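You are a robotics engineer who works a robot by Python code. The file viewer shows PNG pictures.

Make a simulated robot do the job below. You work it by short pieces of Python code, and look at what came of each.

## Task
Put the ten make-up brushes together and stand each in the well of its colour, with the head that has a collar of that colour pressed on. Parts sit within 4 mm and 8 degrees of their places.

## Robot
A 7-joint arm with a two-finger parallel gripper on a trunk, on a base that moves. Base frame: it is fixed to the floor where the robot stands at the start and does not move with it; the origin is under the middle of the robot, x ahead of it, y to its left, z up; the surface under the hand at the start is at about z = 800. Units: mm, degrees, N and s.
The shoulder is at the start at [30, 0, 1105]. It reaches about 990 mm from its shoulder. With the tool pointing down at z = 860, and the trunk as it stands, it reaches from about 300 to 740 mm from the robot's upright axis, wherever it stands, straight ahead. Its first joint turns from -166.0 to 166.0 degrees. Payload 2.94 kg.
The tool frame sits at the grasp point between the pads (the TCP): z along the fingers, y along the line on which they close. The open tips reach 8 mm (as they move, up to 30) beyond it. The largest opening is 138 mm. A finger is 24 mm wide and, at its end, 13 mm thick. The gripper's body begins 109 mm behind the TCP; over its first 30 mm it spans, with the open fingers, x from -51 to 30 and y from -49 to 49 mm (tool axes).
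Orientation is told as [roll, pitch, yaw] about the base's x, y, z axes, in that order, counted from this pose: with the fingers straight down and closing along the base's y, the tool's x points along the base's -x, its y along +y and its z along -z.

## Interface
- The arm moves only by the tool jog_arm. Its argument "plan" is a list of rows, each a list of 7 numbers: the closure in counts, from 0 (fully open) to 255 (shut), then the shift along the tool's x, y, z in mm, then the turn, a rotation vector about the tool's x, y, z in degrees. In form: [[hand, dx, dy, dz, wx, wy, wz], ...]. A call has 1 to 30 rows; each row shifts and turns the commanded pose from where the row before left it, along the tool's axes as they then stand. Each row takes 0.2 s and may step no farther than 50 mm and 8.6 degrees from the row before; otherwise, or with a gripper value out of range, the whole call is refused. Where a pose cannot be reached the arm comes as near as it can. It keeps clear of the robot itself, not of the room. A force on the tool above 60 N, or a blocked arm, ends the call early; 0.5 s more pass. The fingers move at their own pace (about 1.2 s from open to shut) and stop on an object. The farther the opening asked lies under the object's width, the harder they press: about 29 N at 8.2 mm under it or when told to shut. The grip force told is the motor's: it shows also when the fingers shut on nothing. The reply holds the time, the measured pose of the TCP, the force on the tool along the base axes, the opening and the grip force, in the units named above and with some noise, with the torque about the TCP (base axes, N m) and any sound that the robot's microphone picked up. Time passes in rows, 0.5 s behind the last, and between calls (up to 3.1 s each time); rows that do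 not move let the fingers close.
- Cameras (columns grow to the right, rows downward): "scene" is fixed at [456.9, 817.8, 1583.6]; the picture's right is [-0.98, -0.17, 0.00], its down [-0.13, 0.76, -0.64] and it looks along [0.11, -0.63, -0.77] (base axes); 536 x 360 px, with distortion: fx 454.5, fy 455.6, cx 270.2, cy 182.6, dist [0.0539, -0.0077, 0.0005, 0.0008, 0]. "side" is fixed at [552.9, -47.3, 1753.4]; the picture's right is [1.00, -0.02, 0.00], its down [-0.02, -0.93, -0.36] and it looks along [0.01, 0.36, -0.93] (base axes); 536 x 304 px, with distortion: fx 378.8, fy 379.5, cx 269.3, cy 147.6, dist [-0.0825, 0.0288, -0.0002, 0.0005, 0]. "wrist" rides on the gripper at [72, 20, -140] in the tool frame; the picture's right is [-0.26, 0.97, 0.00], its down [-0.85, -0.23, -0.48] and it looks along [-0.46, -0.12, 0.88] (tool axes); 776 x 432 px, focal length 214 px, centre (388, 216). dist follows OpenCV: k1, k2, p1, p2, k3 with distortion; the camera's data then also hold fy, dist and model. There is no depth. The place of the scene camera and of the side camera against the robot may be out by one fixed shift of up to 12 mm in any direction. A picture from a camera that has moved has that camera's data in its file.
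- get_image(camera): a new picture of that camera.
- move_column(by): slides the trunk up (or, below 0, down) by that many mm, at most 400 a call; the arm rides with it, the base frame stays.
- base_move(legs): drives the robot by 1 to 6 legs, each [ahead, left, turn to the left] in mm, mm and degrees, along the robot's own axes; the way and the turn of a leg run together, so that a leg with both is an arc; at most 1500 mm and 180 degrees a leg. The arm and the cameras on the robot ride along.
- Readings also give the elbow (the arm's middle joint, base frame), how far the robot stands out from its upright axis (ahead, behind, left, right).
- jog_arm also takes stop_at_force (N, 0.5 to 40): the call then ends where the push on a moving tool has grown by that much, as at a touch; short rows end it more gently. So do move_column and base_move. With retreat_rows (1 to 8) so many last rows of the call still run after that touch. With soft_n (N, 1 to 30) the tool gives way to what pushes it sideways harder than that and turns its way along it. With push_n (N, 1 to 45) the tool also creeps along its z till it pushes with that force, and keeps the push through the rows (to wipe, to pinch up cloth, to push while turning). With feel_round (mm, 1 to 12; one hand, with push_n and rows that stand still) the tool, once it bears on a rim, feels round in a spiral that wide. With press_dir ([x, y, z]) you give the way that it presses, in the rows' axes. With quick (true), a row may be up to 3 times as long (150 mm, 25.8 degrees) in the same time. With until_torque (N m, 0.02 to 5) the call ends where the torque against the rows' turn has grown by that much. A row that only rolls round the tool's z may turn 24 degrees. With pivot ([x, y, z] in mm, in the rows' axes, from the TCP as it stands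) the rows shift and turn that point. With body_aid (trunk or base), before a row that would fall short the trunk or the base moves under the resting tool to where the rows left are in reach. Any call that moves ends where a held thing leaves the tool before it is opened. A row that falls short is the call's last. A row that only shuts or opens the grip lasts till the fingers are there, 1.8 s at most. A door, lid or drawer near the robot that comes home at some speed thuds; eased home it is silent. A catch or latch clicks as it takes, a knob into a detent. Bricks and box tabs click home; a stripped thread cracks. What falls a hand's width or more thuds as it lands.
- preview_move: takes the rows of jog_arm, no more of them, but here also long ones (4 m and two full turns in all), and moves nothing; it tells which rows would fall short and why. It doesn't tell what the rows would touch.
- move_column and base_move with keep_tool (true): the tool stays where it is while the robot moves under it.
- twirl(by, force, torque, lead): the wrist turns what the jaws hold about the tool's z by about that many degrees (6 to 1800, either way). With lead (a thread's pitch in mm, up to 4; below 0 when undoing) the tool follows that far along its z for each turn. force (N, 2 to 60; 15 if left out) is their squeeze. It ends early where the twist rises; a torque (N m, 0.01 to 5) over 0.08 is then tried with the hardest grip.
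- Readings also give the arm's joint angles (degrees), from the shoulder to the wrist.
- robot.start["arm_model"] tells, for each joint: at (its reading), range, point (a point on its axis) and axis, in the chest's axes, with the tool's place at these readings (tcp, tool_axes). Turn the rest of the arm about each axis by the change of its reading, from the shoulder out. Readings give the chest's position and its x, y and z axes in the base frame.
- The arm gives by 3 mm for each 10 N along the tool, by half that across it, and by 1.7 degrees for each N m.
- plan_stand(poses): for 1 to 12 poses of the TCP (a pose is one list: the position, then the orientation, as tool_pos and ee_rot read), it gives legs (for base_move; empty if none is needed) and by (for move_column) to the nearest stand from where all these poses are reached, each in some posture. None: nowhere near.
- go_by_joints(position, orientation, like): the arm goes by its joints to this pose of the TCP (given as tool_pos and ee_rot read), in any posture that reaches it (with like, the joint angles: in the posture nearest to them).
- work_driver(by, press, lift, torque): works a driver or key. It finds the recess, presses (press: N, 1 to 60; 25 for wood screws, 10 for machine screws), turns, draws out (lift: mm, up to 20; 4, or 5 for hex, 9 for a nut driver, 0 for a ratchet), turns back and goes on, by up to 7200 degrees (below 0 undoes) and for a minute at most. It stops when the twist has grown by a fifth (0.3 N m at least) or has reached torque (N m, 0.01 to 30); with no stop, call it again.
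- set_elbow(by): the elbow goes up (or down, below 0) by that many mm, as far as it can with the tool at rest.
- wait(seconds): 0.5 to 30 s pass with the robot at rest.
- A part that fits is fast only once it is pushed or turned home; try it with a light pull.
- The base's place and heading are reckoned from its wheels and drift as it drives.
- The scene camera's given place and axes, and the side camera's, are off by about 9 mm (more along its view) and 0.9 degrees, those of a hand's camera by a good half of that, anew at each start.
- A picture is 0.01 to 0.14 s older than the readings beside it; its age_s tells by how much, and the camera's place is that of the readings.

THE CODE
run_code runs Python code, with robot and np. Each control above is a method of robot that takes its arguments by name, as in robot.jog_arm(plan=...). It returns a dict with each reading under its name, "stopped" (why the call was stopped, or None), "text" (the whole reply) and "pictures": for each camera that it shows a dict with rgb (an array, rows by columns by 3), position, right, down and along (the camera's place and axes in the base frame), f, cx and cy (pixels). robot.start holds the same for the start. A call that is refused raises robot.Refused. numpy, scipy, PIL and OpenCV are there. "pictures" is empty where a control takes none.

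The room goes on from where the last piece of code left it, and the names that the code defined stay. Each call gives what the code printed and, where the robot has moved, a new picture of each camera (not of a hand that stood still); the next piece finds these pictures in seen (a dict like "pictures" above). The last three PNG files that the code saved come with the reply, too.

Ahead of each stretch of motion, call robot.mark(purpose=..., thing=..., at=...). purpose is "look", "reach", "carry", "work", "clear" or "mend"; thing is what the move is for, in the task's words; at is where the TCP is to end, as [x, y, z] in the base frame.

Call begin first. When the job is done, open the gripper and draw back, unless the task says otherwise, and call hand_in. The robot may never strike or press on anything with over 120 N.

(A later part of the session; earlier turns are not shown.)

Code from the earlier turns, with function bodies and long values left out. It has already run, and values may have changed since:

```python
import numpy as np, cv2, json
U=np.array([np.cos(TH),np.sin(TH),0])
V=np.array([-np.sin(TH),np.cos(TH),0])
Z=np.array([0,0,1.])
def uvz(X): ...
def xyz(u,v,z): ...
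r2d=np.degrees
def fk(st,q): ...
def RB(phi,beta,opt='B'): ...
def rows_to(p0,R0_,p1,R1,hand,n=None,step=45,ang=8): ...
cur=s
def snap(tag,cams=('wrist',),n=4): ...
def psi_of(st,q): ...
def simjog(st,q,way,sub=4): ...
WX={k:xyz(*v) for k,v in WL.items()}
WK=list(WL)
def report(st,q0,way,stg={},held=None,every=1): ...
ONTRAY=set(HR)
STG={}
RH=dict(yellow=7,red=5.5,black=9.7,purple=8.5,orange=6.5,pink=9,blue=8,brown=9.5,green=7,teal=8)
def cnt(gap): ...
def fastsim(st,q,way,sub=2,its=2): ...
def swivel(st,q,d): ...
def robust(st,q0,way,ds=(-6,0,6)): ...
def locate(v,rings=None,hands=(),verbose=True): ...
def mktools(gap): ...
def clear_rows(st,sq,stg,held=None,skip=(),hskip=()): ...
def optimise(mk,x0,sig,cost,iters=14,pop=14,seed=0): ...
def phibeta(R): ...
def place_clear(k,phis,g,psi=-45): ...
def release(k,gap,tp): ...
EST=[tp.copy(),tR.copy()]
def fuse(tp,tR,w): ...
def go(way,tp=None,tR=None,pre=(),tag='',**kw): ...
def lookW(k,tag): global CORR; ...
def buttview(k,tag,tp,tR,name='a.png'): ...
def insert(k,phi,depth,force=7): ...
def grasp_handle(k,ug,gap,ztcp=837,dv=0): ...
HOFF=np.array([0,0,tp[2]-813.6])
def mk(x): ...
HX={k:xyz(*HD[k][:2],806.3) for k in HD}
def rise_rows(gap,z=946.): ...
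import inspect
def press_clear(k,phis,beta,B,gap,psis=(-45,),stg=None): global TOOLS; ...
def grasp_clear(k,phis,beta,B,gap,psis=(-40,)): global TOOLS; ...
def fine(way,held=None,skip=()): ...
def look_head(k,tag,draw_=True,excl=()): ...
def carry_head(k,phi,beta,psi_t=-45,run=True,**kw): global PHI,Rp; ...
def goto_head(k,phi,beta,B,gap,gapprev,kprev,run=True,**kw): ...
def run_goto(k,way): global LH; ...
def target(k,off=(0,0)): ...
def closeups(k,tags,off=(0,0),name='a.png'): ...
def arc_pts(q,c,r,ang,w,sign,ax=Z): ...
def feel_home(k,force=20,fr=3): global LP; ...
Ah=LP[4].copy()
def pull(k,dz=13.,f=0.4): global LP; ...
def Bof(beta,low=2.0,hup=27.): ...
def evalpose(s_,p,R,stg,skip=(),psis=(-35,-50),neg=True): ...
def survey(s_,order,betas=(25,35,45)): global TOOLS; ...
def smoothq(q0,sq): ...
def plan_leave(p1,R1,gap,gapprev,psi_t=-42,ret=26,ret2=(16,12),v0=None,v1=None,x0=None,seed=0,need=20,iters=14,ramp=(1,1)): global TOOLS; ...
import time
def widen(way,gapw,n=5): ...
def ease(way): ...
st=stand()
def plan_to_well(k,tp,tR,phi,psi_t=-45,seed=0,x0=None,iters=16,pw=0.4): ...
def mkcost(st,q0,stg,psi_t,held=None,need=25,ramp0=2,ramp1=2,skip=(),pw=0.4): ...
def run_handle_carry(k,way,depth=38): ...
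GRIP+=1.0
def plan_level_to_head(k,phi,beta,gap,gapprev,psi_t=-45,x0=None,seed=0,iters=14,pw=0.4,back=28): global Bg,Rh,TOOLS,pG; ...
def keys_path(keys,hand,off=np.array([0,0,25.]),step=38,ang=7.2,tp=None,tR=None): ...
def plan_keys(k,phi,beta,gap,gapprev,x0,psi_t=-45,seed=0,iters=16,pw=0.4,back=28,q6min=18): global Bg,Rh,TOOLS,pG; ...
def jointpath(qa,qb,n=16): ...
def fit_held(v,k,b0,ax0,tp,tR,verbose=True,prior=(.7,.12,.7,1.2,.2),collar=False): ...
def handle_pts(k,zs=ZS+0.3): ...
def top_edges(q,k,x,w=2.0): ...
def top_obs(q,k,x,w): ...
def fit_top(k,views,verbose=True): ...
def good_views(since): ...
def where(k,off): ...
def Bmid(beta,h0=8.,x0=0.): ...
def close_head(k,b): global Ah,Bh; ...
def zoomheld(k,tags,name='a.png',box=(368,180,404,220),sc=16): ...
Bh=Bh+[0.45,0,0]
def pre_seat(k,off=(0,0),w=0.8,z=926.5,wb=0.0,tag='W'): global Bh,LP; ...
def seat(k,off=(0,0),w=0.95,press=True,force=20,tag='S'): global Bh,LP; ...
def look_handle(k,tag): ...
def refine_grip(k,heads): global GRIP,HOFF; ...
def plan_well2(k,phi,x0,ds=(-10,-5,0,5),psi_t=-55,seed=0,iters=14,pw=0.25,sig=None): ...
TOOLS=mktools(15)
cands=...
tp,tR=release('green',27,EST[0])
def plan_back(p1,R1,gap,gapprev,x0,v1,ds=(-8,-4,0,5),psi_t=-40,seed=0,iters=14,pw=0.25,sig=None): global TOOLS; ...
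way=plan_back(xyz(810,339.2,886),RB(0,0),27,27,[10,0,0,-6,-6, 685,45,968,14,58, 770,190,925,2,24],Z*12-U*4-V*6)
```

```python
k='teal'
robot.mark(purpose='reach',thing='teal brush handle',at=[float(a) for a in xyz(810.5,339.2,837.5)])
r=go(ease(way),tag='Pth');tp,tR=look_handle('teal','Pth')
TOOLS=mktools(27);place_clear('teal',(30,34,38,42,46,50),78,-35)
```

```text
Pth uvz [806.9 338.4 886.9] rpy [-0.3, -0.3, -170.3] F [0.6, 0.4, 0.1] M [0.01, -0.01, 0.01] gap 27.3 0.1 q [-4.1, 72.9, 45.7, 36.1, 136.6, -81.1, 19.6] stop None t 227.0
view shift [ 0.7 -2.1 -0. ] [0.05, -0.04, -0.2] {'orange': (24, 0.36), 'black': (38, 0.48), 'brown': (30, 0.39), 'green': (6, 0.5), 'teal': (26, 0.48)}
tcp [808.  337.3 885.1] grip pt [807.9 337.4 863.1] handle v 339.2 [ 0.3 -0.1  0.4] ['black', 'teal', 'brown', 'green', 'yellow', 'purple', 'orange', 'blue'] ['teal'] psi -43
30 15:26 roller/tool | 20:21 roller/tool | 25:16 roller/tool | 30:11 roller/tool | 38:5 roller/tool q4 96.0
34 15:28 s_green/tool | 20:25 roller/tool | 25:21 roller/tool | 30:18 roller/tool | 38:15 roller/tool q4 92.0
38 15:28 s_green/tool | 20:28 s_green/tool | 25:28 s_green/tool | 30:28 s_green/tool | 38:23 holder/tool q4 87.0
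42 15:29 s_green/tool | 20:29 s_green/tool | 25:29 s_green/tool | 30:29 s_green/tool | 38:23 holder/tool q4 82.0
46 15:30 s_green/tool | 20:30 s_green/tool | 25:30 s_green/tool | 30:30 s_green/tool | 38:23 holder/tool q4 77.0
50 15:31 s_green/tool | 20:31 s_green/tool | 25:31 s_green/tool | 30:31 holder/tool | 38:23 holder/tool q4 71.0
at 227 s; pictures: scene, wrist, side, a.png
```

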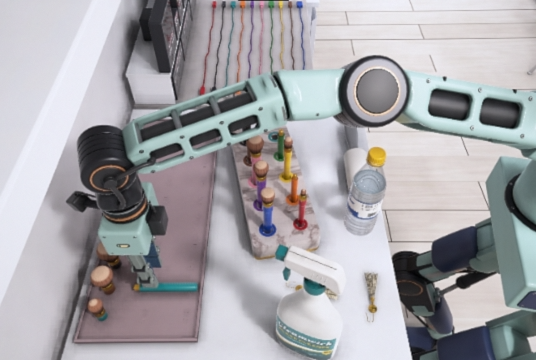

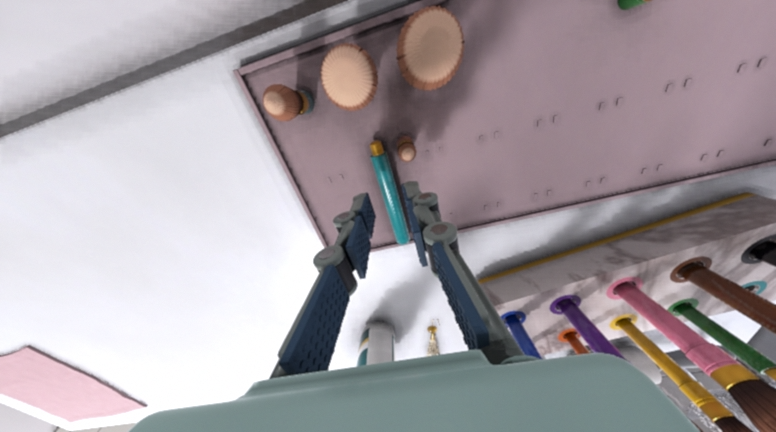

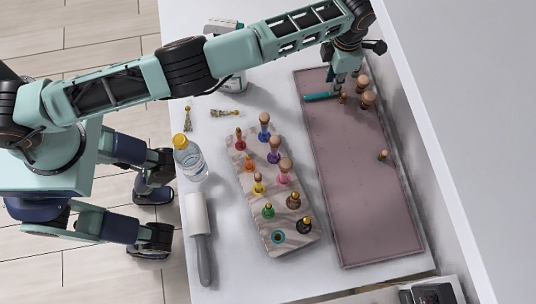

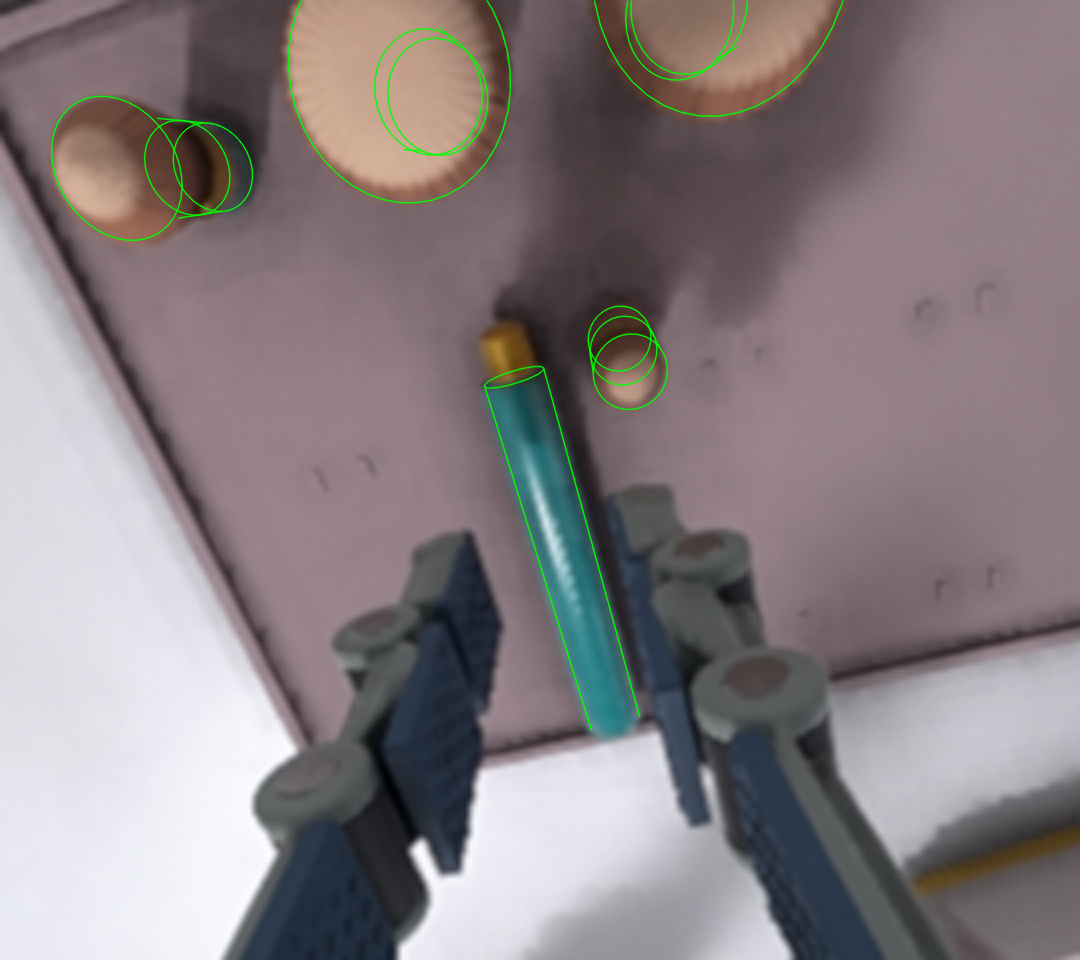

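```python
fuse(tp,tR,0.7)
res=grasp_handle('teal',810.3,27,838.3);refine_grip('teal',[h for h in ONTRAY if h!='green'])
src=inspect.getsource(plan_well2).replace("(g0[0]-3,g0[1]-2,g0[2]+32,ph0,b0+2)","(g0[0]-6,g0[1]-1,g0[2]+48,ph0,b0+3)");exec(src)
TOOLS=mktools(16);t0=time.time()
cands=[plan_well2('teal',38,x0,seed=s_,psi_t=-40) for s_,x0 in((0,[772,165,935,2,26, 690,0,985,4,62,0]),)];print(time.time()-t0)
```

```text
meas-est [-2.  -1.9 -0.9] [ 0.3  0.1 -0.4]
down uvz [809.1 341.9 839.6] rpy [0.2, -0.2, -169.8] F [-0.3, 0.1, -0.4] M [0.04, -0.01, 0.01] gap 27.3 0.1 q [-4.8, 76.9, 44.9, 35.9, 135.0, -77.5, 19.8] stop None t 229.2
grip uvz [809.1 340.4 838. ] rpy [0.2, -0.2, -169.8] F [-0.4, 0.0, -0.1] M [-0.04, 0.0, 0.04] gap 15.7 26.9 q [-4.7, 76.9, 44.9, 35.8, 135.0, -77.6, 19.7] stop None t 229.8
view shift [0. 0. 0.] [0.0, 0.0, 0.0] rings [] handles [] res None
tcp [810.3 341.4 838.6] g 75.3 handle at tool z 25.0 [-0.3 -0.1 -0.3]
   meas-est [0.  2.2 0.3] [-0.3  0.1  0.3]
view shift [-0.3 -2.1 -0.6] [0.11, -0.02, -0.15] {'orange': (36, 0.6), 'black': (22, 0.79), 'brown': (27, 0.43), 'teal': (30, 0.39)}
[810.1 339.7 837.9] g 77.44534184430563 [ 0.   0.  24.4] ['brown', 'green', 'pink', 'yellow', 'purple']
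   meas-est [-0.2 -0.8 -0.5] [-0.  0. -0.]
cost 88.9 [ 787.3  180.3  925.   -29.6   21.8  687.4   18.9 1010.9   -6.3   49.1  -13.5] 22
[(29, -70, 56, 121, 20), (17, -17, 83, 125, 68), (9, -26, 77, 130, 62), (12, -34, 72, 135, 55), (15, -42, 68, 140, 49), (24, -46, 65, 145, 44)]
42.208014249801636
at 230 s; pictures: scene, wrist, side, a.png
```

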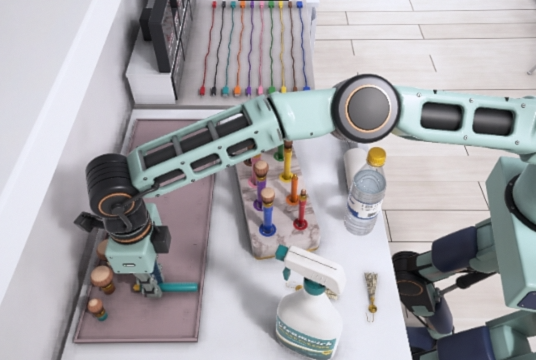

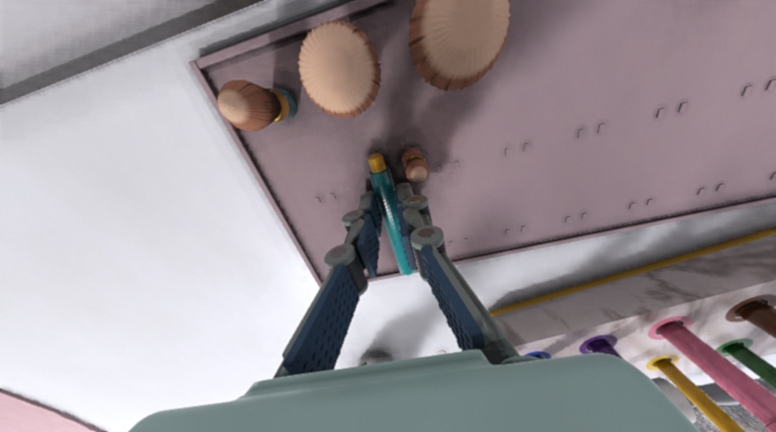

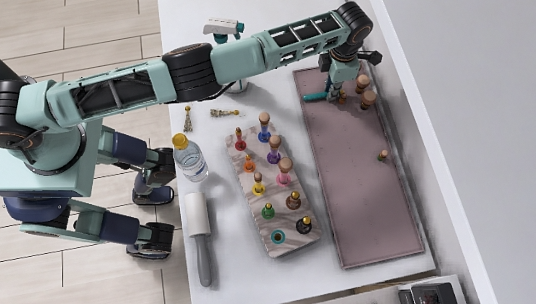

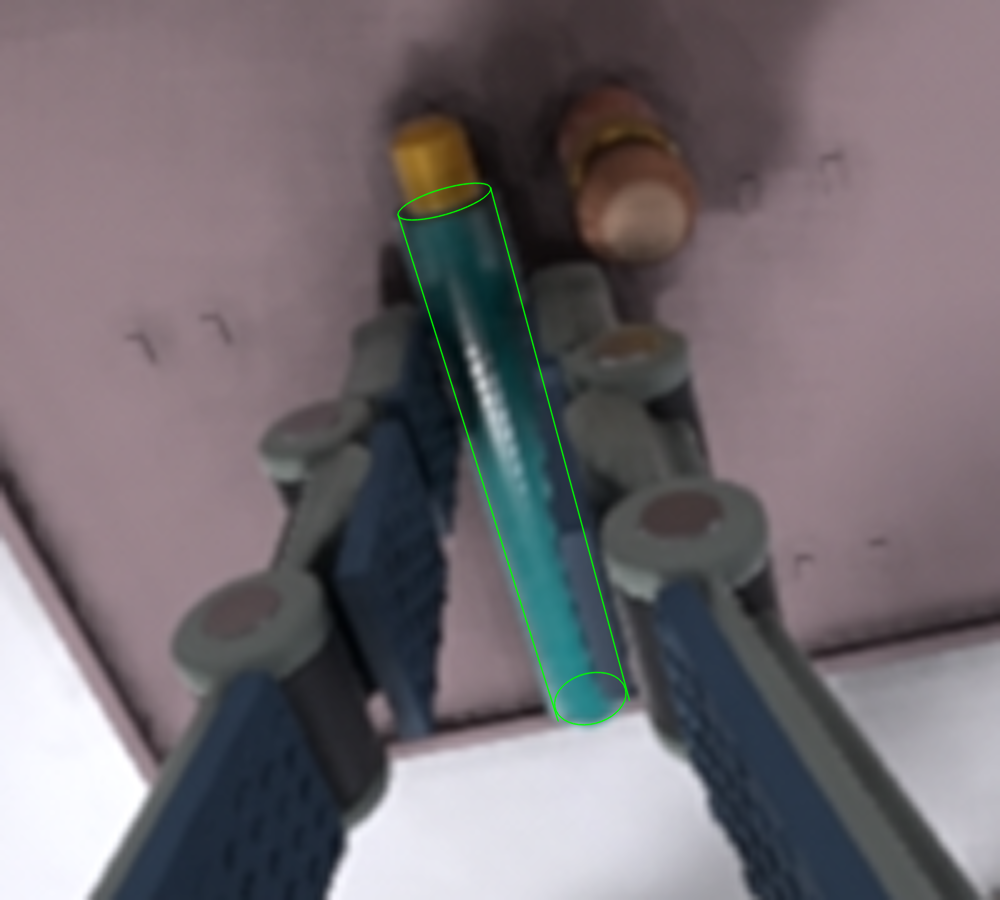

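```python
cands+=[plan_well2('teal',38,x0,seed=s_,psi_t=-35,sig=[10,15,8,4,5,10,12,8,5,5,8],ds=(-9,-4,0,5)) for s_,x0 in((2,[772,170,930,0,24, 690,10,995,6,56,0]),(3,[775,150,930,-6,26, 690,5,1000,2,54,0]))]
```

```text
cost 84.4 [ 783.6  187.3  931.7    5.3   36.7  681.9   15.  1016.9   -2.8   54.8  -17.9] 20
[(17, -71, 56, 122, 19), (19, -16, 83, 125, 69), (11, -22, 79, 130, 65), (11, -28, 76, 135, 60), (13, -34, 72, 140, 56), (16, -40, 69, 145, 50)]
cost 84.4 [ 776.5  155.2  932.6   -6.8   35.7  691.6   22.3 1012.9   -1.5   51.8    4.2] 20
[(22, -64, 58, 122, 27), (12, -26, 77, 125, 61), (11, -28, 76, 130, 60), (13, -33, 73, 135, 56), (14, -39, 69, 140, 51), (21, -45, 66, 145, 45)]
at 230 s; pictures: none, as the robot has not moved
```

```python
run_handle_carry('teal',cands[2][1]);print('psi',psi_of(st,np.array(cur['joint angles'])))
```

```text
0 [805.4 339.4 874.1] w [ 797.  340. 1146.] [ -2.  71.  46.  44. 135. -76.  22.] psi -43 dq 8.0 13 h_orange/tool (11.1, 'h_orange') err 0.0
2 [789.6 293.8 917.9] w [ 725.  296. 1182.] [ 11.  55.  46.  73. 132. -56.  33.] psi -37 dq 14.0 45 cab/fore (47.0, 'h_orange') err 0.0
4 [777.3 224.  933.8] w [ 660.  235. 1179.] [ 21.  45.  43.  91. 126. -37.  41.] psi -29 dq 9.0 72 cab/wrist (68.3, 'tray') err 0.0
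6 [762.  155.8 953. ] w [ 604.  175. 1173.] [ 26.  36.  35. 103. 116. -18.  51.] psi -20 dq 9.0 55 s_pink/tool (72.2, 'holder') err 0.0
8 [734.2  97.8 986.4] w [ 553.  116. 1188.] [ 35.  30.  34. 110. 113.  -7.  49.] psi -17 dq 6.0 63 s_pink/tool (52.5, 's_pink') err 0.0
10 [ 696.4   45.4 1019.4] w [ 496.   58. 1203.] [ 59.  29.  50. 116. 113.  -2.  38.] psi -22 dq 13.0 66 s_pink/tool (24.4, 's_brown') err 0.0
12 [ 648.5    7.1 1024.6] w [ 418.   -2. 1169.] [ 71.  28.  48. 123. 109.  19.  29.] psi -21 dq 13.0 75 s_black/tool (25.6, 's_black') err 0.0
14 [ 615.4  -14.1 1010.8] w [ 368.  -64. 1112.] [ 80.  38.  45. 122.  93.  36.  26.] psi -26 dq 9.0 65 s_black/tool (26.1, 's_black') err 0.0
16 [592.2 -28.  987.2] w [ 346. -127. 1048.] [ 81.  50.  40. 113.  75.  50.  28.] psi -30 dq 9.0 52 s_black/tool (34.0, 's_black') err 0.0
18 [575.5 -36.6 954. ] w [ 347. -183.  974.] [ 79.  63.  35. 100.  61.  65.  32.] psi -32 dq 8.0 38 s_green/tool (27.0, 'holder') err 0.0
19 [569.  -39.  933.8] w [ 355. -206.  934.] [77. 70. 33. 91. 56. 73. 34.] psi -33 dq 8.0 34 s_green/tool (8.3, 'holder') err 0.0
[(0.2, 'H:tray', 0.0, 'raw'), (1.9, 'tray', 0.0, 'tool', 'raw'), (6.2, 'H:table', 0.0, 'raw'), (7.9, 'table', 0.0, 'tool', 'raw'), (8.3, 'H:holder', 20.0, 'raw'), (8.8, 'h_orange', 0.0, 'tool', 'raw'), (9.2, 'H:h_orange', 1.6, 'smooth'), (22.3, 'H:s_black', 14.5, 'smooth'), (22.7, 'H:s_brown', 11.5, 'smooth')]
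CHECK [(9.2, 'H:h_orange', 1.6, 'smooth')]
psi -43.433957825155716
at 230 s; pictures: none, as the robot has not moved
```

```python
way=list(cands[2][1]);print([uvz(w_[0]) for w_ in way[:3]])
p_=0.5*(way[0][0]+way[1][0]);R_=rows_to(*way[0][:2],*way[1][:2],0,n=2)[0][1];g_=uvz(p_)
way.insert(1,(xyz(g_[0]-1,338.,g_[2]+9),R_,way[0][2]));way[2]=(way[2][0]+Z*7,*way[2][1:])
print(robust(st,np.array(cur['joint angles']),way,(-9,-4,0,5)))
def run_handle_carry(k,way,depth=38):
    q0=np.array(cur['joint angles']);held=np.array([(x,0,HOFF[2],RH[k]) for x in np.linspace(-GRIP+RH[k],112-GRIP,12)])
    sq=simjog(st,q0,way);f=fine(way,held);bad=[a for a in f if a[0]<10.5 and a[2]>0.9 and not(a[1]=='H:holder' and a[2]>len(way)-1)]
    if bad or abs(psi_of(st,sq[-1]))>80: print('CHECK',bad);return
    robot.mark(purpose='carry',thing=k+' brush handle',at=[float(a) for a in way[-1][0]-Z*(12+depth)])
    r=go(way,tag='H'+k);tp,tR=lookW(k,'H'+k);buttview(k,'H'+k,tp,tR,'b.png')
run_handle_carry('teal',way);print('psi',psi_of(st,np.array(cur['joint angles'])))
```

```text
[array([805.4, 339.4, 874.1]), array([796.7, 326.2, 904.1]), array([789.6, 293.8, 917.9])]
[(12, -26, 77, 126, 62), (12, -29, 75, 131, 59), (13, -33, 73, 135, 56), (14, -39, 69, 140, 51)]
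[(0.2, 'H:tray', 0.0, 'raw'), (1.9, 'tray', 0.0, 'tool', 'raw'), (6.2, 'H:table', 0.0, 'raw'), (7.9, 'table', 0.0, 'tool', 'raw'), (8.3, 'H:holder', 21.0, 'raw'), (8.8, 'h_orange', 0.0, 'tool', 'raw'), (11.1, 'H:h_orange', 1.6, 'smooth'), (22.3, 'H:s_black', 15.5, 'smooth'), (22.7, 'H:s_brown', 12.5, 'smooth')]
Hteal uvz [570.1 -38.1 933.2] rpy [-28.9, 89.8, -160.6] F [-0.4, 0.6, -0.2] M [0.0, -0.03, -0.04] gap 15.7 27.0 q [76.7, 70.0, 33.0, 91.2, 56.0, 72.8, 34.0] stop None t 234.4
rings ['teal'] shift [-0.3 -0.2 -0.4]
butt model [587.6 -23.8 855.7] well [588.2 -24.  844.3] axis [  0.6   0.1 100. ]
wrist dir [-0.7  0.7  0. ] [0.4, 0.0, -0.6, -0.3, -0.6, -0.6, -1.2, -1.6, -0.3, 0.0, 0.2] [0.2, 0.1, 0.4, 0.7, 0.7, 0.5]
scene dir [ 1. -0. -0.] [0.8, 0.9, 1.1, 1.1, 1.2, 1.2, 1.3, 1.4] [-0.7, -0.7, -0.6, -0.7, -0.6, -0.6, -0.5, -0.4]
in-hand correction [0.2 0.1 0. ]
   meas-est [-0.1  0.1 -0.6] [-0.1  0.3  0.3]
psi -32.61086720351636
at 234 s; pictures: scene, wrist, side, a.png, b.png
```

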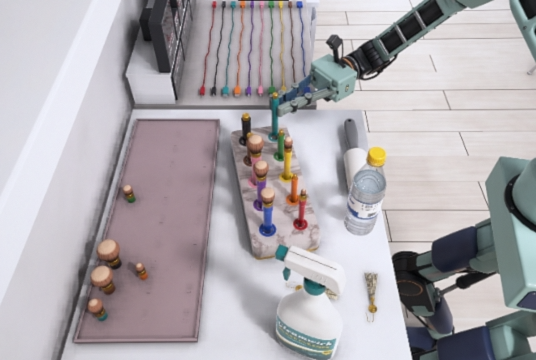

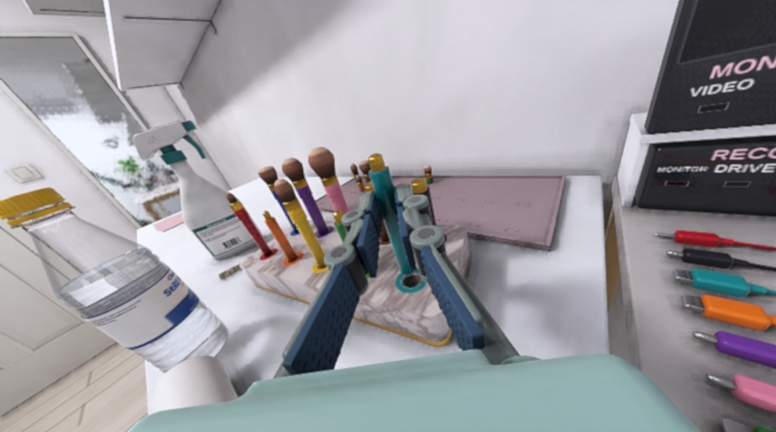

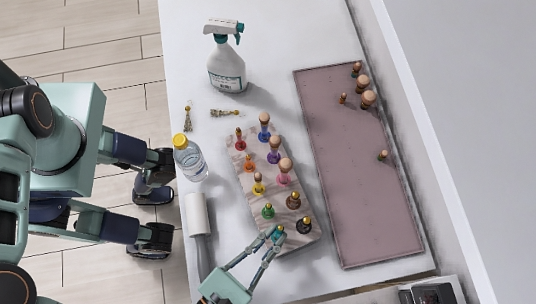

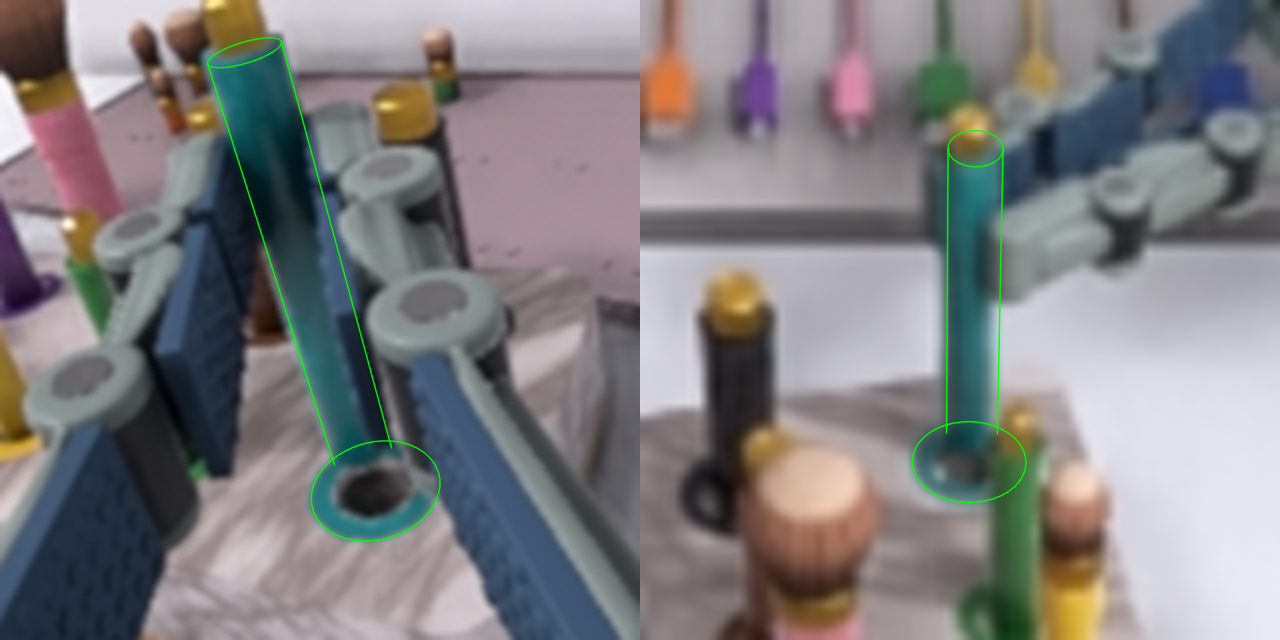

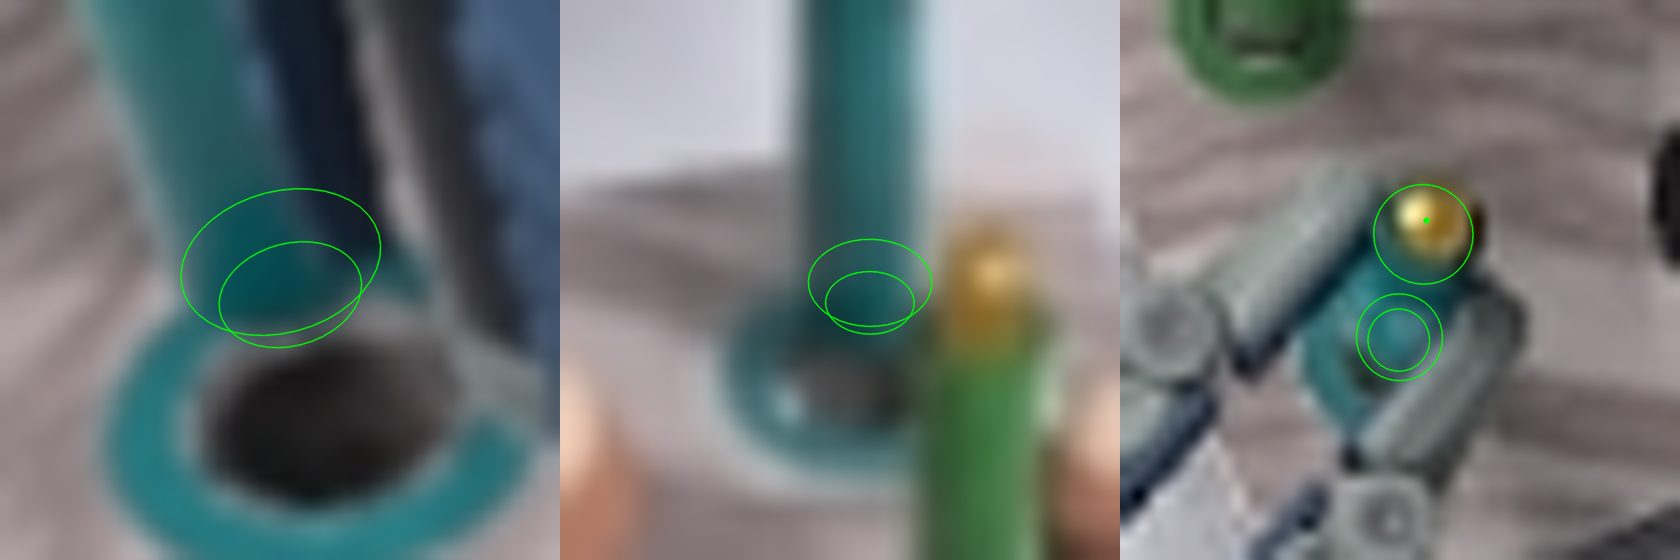

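```python
CORR=xyz(0.3,-0.1,0);k='teal'
r,zb=insert('teal',38,37)
if zb<815 and not r['stopped']: tp,tR=release('teal',28,EST[0]);fuse(tp,tR,0.5)
```

```text
ins uvz [570.3 -37.8 917.6] rpy [176.6, 89.8, 44.7] F [-1.5, -0.3, 0.2] M [0.0, 0.08, 0.02] gap 15.7 27.7 q [76.4, 72.3, 32.4, 89.9, 55.8, 72.9, 32.7] stop stopped in row 4: the force on the tool changed by as much as was asked; the commanded pose now lies on the row's line, as far along as the tool got t 236.0
   (stopped; estimate reset to reading)
butt [588.9 -23.7 839.3] well [588.2 -24.  844.3]
   meas-est [-1. -1. -1.] [-0.  -0.  -0.2]
at 236 s; pictures: scene, wrist, side, a.png
```

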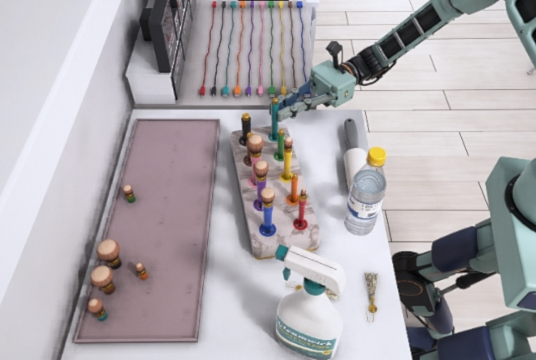

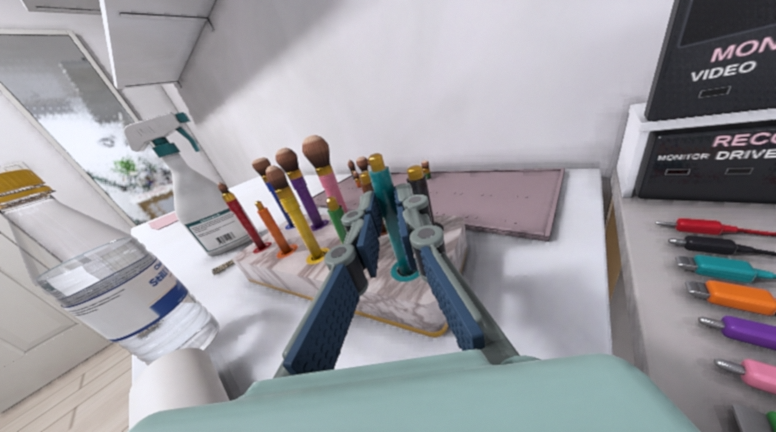

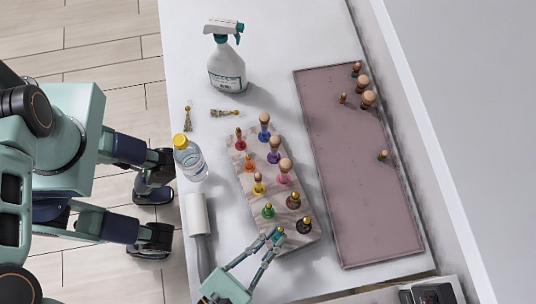

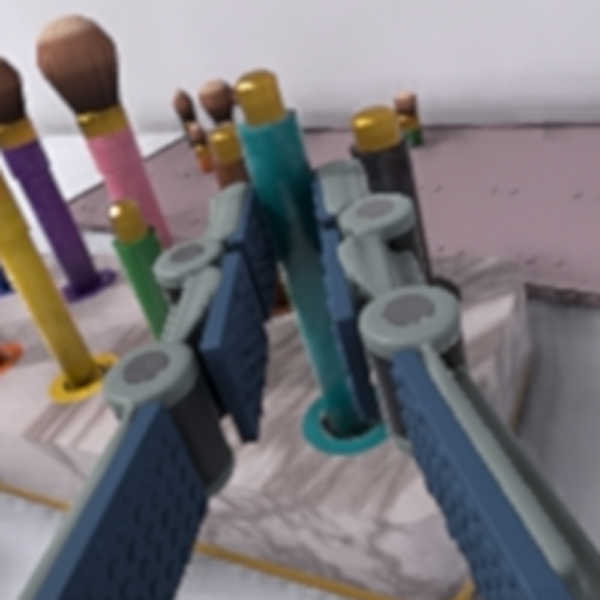

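```python
robot.mark(purpose='carry',thing='teal brush handle',at=[float(a) for a in EST[0]-Z*32])
Rw=EST[1].copy();bo=HOFF+[-GRIP,0,0];CORR=xyz(0.9,0.3,0)
way=[(np.r_[WX[k][:2],z]-CORR-Rw@bo,Rw,cnt(2*RH[k]-10)) for z in(839.8,836,828,818,807.5)]
r=go(way,tag='ins',stop_at_force=7)
o=snap('I2'+k,('wrist',));tp,tR=locate(o['wrist'],WK,(),False);zb=uvz(tp+tR@bo)[2];print('butt',uvz(tp+tR@bo));fuse(tp,tR,1 if r['stopped'] else 0.65)
if zb<815: tp,tR=release('teal',28,EST[0]);fuse(tp,tR,0.5)
```

```text
ins uvz [567.5 -38.4 886.9] rpy [142.7, 89.9, 10.6] F [-1.5, -1.3, 0.4] M [-0.09, 0.09, -0.01] gap 15.7 26.8 q [75.5, 76.2, 31.1, 87.2, 55.1, 73.0, 31.0] stop None t 238.0
butt [588.1 -24.2 808.3]
   meas-est [0.8 0.4 0.9] [-0.1  0.  -0.1]
open uvz [568.5 -36.8 886.7] rpy [139.1, 89.9, 6.9] F [-0.9, -0.1, 0.2] M [0.0, -0.01, 0.0] gap 27.8 0.1 q [75.5, 76.1, 31.2, 87.4, 55.1, 72.9, 30.9] stop None t 239.2
[]
   meas-est [ 0.8  2.5 -0.5] [-0.  0. -0.]
at 239 s; pictures: scene, wrist, side, b.png
```

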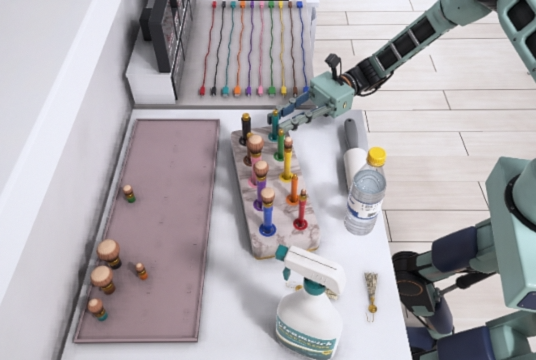

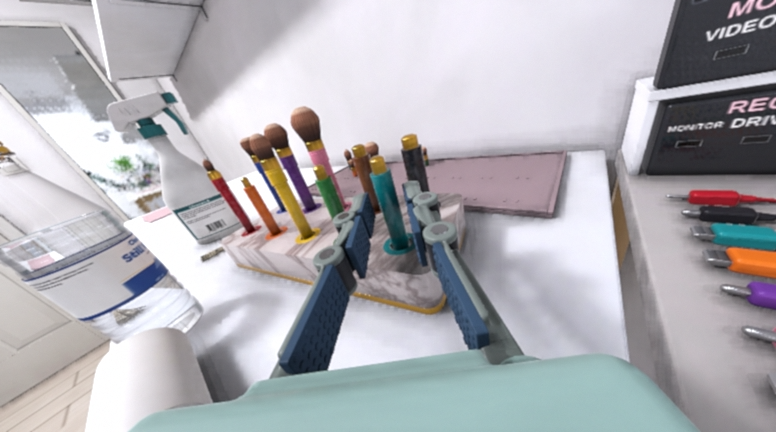

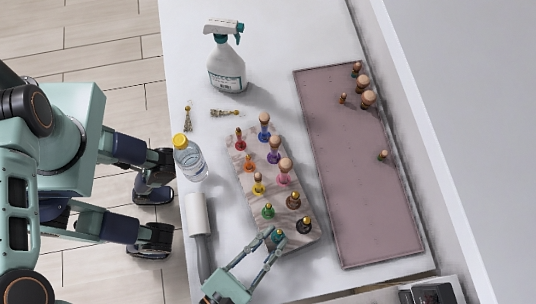

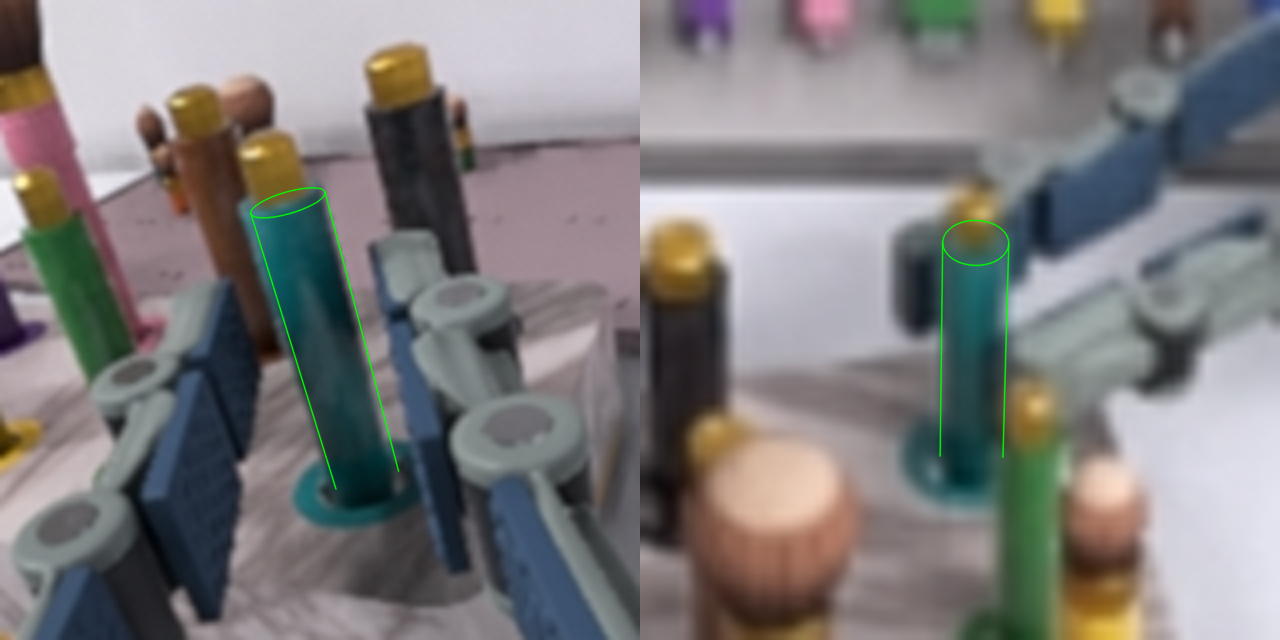

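```python
for be in(15,25):
    B=Bmid(be,8,1.5 if be==15 else 4.5);print(be,B);grasp_clear('orange',(0,),be,B,25,(-35,));press_clear('orange',(0,6,12,18),be,B,26,(-30,))
```

```text
15 [-0.6  0.  37.2]
0 psi -35 q [   4.   65.   39.   62.  -47.   51. -151.] [(4.3, 'tray', 'tool'), (10.3, 'table', 'tool'), (37.6, 'h_black', 'tool'), (38.2, 'h_brown', 'tool')]
0 psi -30 q [  66.   30.   73.  127.  -47.   37. -153.] [(20.0, 's_red', 'tool'), (23.0, 's_yellow', 'tool')]
6 psi -30 q [  67.   30.   72.  126.  -44.   36. -162.] [(21.2, 's_red', 'tool'), (21.4, 's_yellow', 'tool')]
12 psi -30 q [  67.   30.   72.  125.  -41.   36. -172.] [(20.3, 's_yellow', 'tool'), (21.9, 's_red', 'tool')]
18 psi -30 q [ 67.  31.  71. 125. -38.  36. 178.] [(19.6, 's_yellow', 'tool'), (23.1, 's_red', 'tool')]
25 [ 1.1  0.  36.8]
0 psi -35 q [   9.   61.   41.   79.  -65.   37. -133.] [(0.9, 'tray', 'tool'), (6.9, 'table', 'tool'), (40.9, 'h_black', 'tool'), (41.5, 'h_brown', 'tool')]
0 psi -30 q [  77.   29.   79.  136.  -66.   25. -137.] [(13.9, 'bottle', 'tool'), (19.8, 's_red', 'tool')]
6 psi -30 q [  78.   30.   78.  136.  -58.   23. -152.] [(19.4, 'bottle', 'tool'), (21.7, 's_red', 'tool')]
12 psi -30 q [  78.   30.   77.  134.  -49.   22. -168.] [(22.5, 's_yellow', 'tool'), (24.0, 's_red', 'tool')]
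18 psi -30 q [ 78.  30.  75. 133. -39.  22. 176.] [(20.3, 's_yellow', 'tool'), (23.4, 'bottle', 'tool')]
at 239 s; pictures: none, as the robot has not moved
```

```python
k='orange';Rh=RB(0,15);Bg=Bmid(15,8,1.5);pG=HX[k]-Rh@Bg
way=plan_back(pG-Rh[:,2]*30,Rh,25,28,[10,0,-3,-4,-4, 680,10,990,6,58, 770,180,945,-4,30],-Rh[:,2]*14+Z*8,psi_t=-35)
```

```text
cost 69.9 [ 13.   -4.    3.1  -5.3  -1.  677.5  26.3 992.5  10.5  62.1 759.5 178.6 942.8   4.8  37.7] 18
[(20, -28, -50, 141, 46), (12, -31, -51, 138, 49), (11, -34, -52, 134, 53), (9, -37, -54, 131, 56), (8, -41, -55, 126, 60), (9, -46, -58, 121, 64)]
0 [568.7 -37.9 915.6] w [ 354. -205.  915.] [76. 72. 32. 90. 56. 73. 32.] psi -33 dq 4.0 6 s_teal/tool  err 0.0
2 [583.8 -39.3 973.8] w [ 351. -180.  980.] [ 79.  63.  36. 100.  64.  65.  31.] psi -33 dq 7.0 37 s_teal/tool  err 0.0
4 [612.5 -21.8 991. ] w [ 362. -115. 1040.] [ 80.  52.  42. 113.  80.  48.  25.] psi -32 dq 9.0 50 s_black/tool  err 0.0
6 [ 640.6    6.7 1001.4] w [ 396.  -49. 1106.] [ 76.  41.  47. 121.  96.  32.  23.] psi -28 dq 8.0 55 s_black/tool  err 0.0
8 [ 680.8   56.8 1000.4] w [ 461.   24. 1157.] [ 65.  34.  49. 120. 107.  14.  29.] psi -25 dq 9.0 33 s_pink/tool  err 0.0
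10 [715.2 121.2 982.1] w [ 522.   99. 1172.] [ 48.  32.  45. 115. 117.   1.  31.] psi -22 dq 9.0 46 s_pink/tool  err 0.0
12 [748.4 185.  960. ] w [ 587.  172. 1178.] [ 34.  37.  44. 106. 121. -16.  35.] psi -25 dq 9.0 58 s_purple/tool  err 0.0
14 [779.9 250.3 939.8] w [ 656.  246. 1182.] [ 21.  45.  45.  92. 126. -34.  35.] psi -30 dq 9.0 71 cab/wrist  err 0.0
16 [811.6 308.7 906.4] w [ 729.  308. 1166.] [  9.  57.  44.  72. 130. -51.  33.] psi -36 dq 11.0 30 h_orange/tool  err 0.0
17 [821.9 313.1 871.4] w [ 752.  313. 1134.] [  6.  63.  43.  65. 130. -54.  31.] psi -38 dq 7.0 6 h_orange/tool  err 0.0
[(5.6, 'h_orange', 17.9, 'tool', 'raw'), (6.4, 's_teal', 1.0, 'tool', 'raw'), (25.4, 'holder', 0.0, 'tool', 'smooth'), (25.5, 'roller', 0.0, 'tool', 'raw'), (27.7, 's_green', 1.0, 'tool', 'raw')]
at 239 s; pictures: none, as the robot has not moved
```

```python
way[-1]=(pG-Rh[:,2]*43,Rh,way[-1][2]);f=fine(way)
run_goto('orange',way)
```

```text
[(6.4, 's_teal', 1.0, 'tool', 'raw'), (10.1, 'h_orange', 19.5, 'tool', 'smooth'), (25.4, 'holder', 0.0, 'tool', 'smooth'), (25.5, 'roller', 0.0, 'tool', 'raw'), (27.7, 's_green', 1.0, 'tool', 'raw')]
Porange uvz [816.4 313.3 885.1] rpy [0.1, 14.9, -170.0] F [-0.6, 0.3, -0.7] M [-0.03, -0.03, 0.02] gap 24.8 0.0 q [7.6, 61.6, 45.8, 66.8, 128.5, -54.9, 31.9] stop None t 243.3
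view shift [-0.3 -1.2 -0.2] [0.02, -0.04, -0.12] {'orange': (60, 0.34), 'black': (39, 0.49), 'brown': (32, 0.37), 'green': (47, 0.36), 'teal': (38, 0.43)}
tcp [816.6 312.3 883.2] [-0.2  0.2  0.1] head in tool [ 1.2 -1.1 80. ]
at 243 s; pictures: scene, wrist, side, a.png
```

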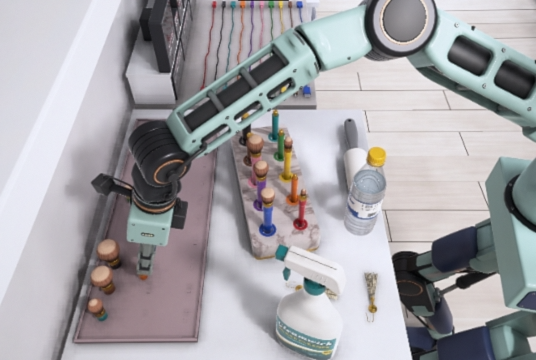

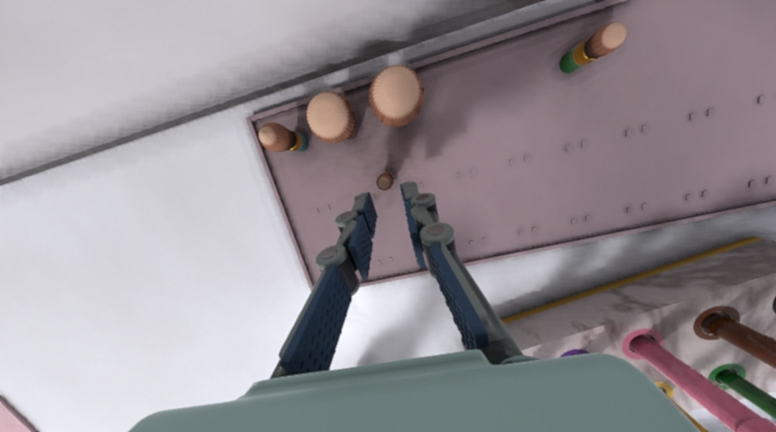

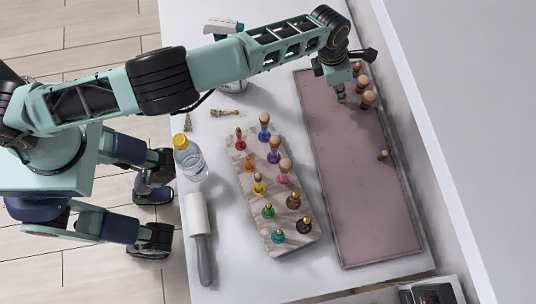

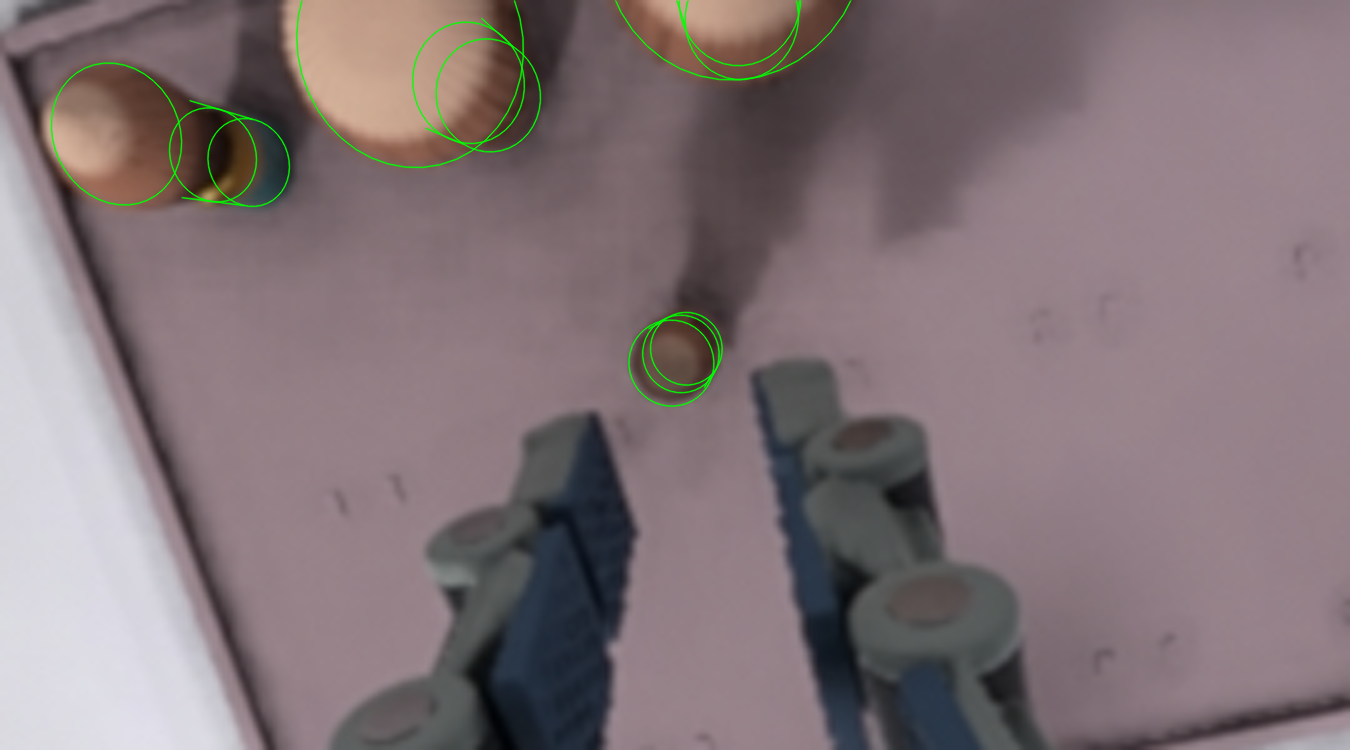

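```python
Bg=Bmid(15,8,3.5);pG=HX[k]-Rh@Bg
def grasp_head(k,gap,tp,tR,w=0.7,dz=0.0,close=True,ss=(15,6,0)):
    global Bh,Ah
    fuse(tp,tR,w);g=pG+Z*dz
    r=go([(g-Rh[:,2]*s,Rh,cnt(gap)) for s in ss],tag='in',stop_at_force=5)
    if r is None: return
    tp,tR=look_head(k,'Q'+k,False);b=tR.T@(HX[k]-tp);fuse(tp,tR,0.7)
    if r['stopped'] or abs(b[1])>2.2 or np.linalg.norm((b-Bg)[[0,2]])>2.8 or not close: print('CHECK');return
    return close_head(k,b)
ok=grasp_head('orange',25,*LH,w=0.6,ss=(28,14,5,0));print(ok)
if ok: way=carry_head('orange',6,15,psi_t=-33,x0=[0,0,60,0,0,80,0,0,0,0,0],zh=935.)
```

```text
meas-est [-1.9 -0.8 -0.7] [-0.2 -0.2 -0.1]
in uvz [828.4 312.1 842.4] rpy [0.1, 15.0, -169.9] F [-0.2, -0.2, -0.9] M [-0.02, -0.02, 0.05] gap 24.8 0.0 q [6.1, 66.5, 44.3, 63.4, 126.8, -52.7, 31.5] stop None t 245.4
view shift [ 0.  -1.5  0.6] [0.1, -0.02, -0.05] {'orange': (44, 0.62), 'black': (41, 0.41), 'brown': (36, 0.34), 'green': (27, 0.53), 'teal': (52, 0.47)}
tcp [828.6 311.2 841.9] [-0.   0.2 -0. ] head in tool [ 0.5 -1.9 37.1]
   meas-est [ 0.8 -1.9  0.1] [-0.1 -0.2  0. ]
close uvz [827.7 312.2 844.2] rpy [0.0, 15.2, -169.9] F [0.6, -0.2, 0.6] M [-0.03, -0.02, 0.02] gap 15.6 25.8 q [6.0, 66.5, 44.3, 63.1, 126.8, -52.9, 31.5] stop None t 246.2
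['mean force: [0.45, -0.17, 0.18]']
held [ 0.3  0.2 37.7] tilt [0.1 0.5] n 32 res 0.53
Bh [ 0.3  0.2 37.7] 2RC 15.0
True
cost 58.5 [  6.9   7.9  50.  -16.4  -2.6  85.8  20.7 -14.2   3.9  -0.   -0. ]
0 [820.2 306.8 877.7] w [ 737.  293. 1136.] [ 11.  62.  47.  70. 128. -49.  31.] psi -40 dq 7.0 38 tray/tool (33.7, 'tray') err 0.0
3 [738.1 262.7 942. ] w [ 607.  191. 1169.] [ 39.  48.  59. 103. 130. -25.  27.] psi -40 dq 10.0 53 s_purple/tool (102.1, 'tray') err 0.0
6 [ 654.9  219.6 1006.5] w [ 513.  133. 1222.] [ 66.  45.  79. 117. 137. -26.  16.] psi -46 dq 9.0 37 s_purple/tool (51.6, 's_blue') err 0.0
9 [ 565.5  171.3 1016.8] w [ 458.  123. 1262.] [ 83.  38.  91. 124. 140. -39.  13.] psi -42 dq 4.0 28 s_purple/tool (22.2, 's_purple') err 0.0
11 [541.4 158.4 971.3] w [ 471.  151. 1234.] [ 72.  32.  80. 125. 136. -42.  18.] psi -34 dq 8.0 18 s_orange/tool (8.7, 's_orange') err 0.0
12 [(10, -35, -43, 138, 126), (10, -33, -41, 140, 128), (10, -31, -40, 143, 130)] [38. 60. 65. 53. 56. 48. 37. 22. 23. 28. 35. 18.] [ 34.  60.  81. 102.  97.  73.  52.  37.  25.  22.  35.   9.]
[[832.0, 309.0, 842.0], [810.0, 298.0, 868.0], [784.0, 286.0, 889.0], [757.0, 272.0, 911.0], [730.0, 259.0, 934.0], [703.0, 246.0, 956.0], [675.0, 231.0, 977.0], [644.0, 215.0, 992.0], [609.0, 195.0, 994.0], [581.0, 178.0, 983.0], [560.0, 165.0, 967.0], [551.0, 159.0, 935.0]]
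[(-0.0, 'H:tray', 0.0, 'smooth'), (6.0, 'H:table', 0.0, 'smooth'), (6.4, 'tray', 0.0, 'tool', 'smooth'), (8.7, 'H:s_orange', 12.0, 'raw'), (12.4, 'table', 0.0, 'tool', 'smooth'), (17.7, 's_orange', 13.5, 'tool', 'smooth'), (19.0, 's_purple', 8.8, 'tool', 'smooth'), (19.6, 'H:s_purple', 10.2, 'smooth')]
hover uvz [536.8 159.1 973.3] rpy [-0.4, 14.8, -164.1] F [-0.3, -0.1, -0.9] M [0.04, 0.03, -0.03] gap 15.6 25.8 q [73.5, 31.0, 80.7, 125.3, 137.3, -41.3, 16.6] stop None t 249.7
rings {'black': 42, 'teal': 47, 'brown': 45, 'green': 56, 'yellow': 49, 'purple': 52, 'orange': 39, 'blue': 62, 'red': 53} shift [ 0.3 -0.4 -0.1]
held [ 0.2  0.4 38.3] tilt [0.  0.3] n 30 res 0.48
head bottom [547.8 160.  935.4] prior [547.8 160.2 936. ] well [551.4 159.2 844.3] axis [  0.5  -1.  100. ]
at 250 s; pictures: scene, wrist, side, b.png, a.png
```

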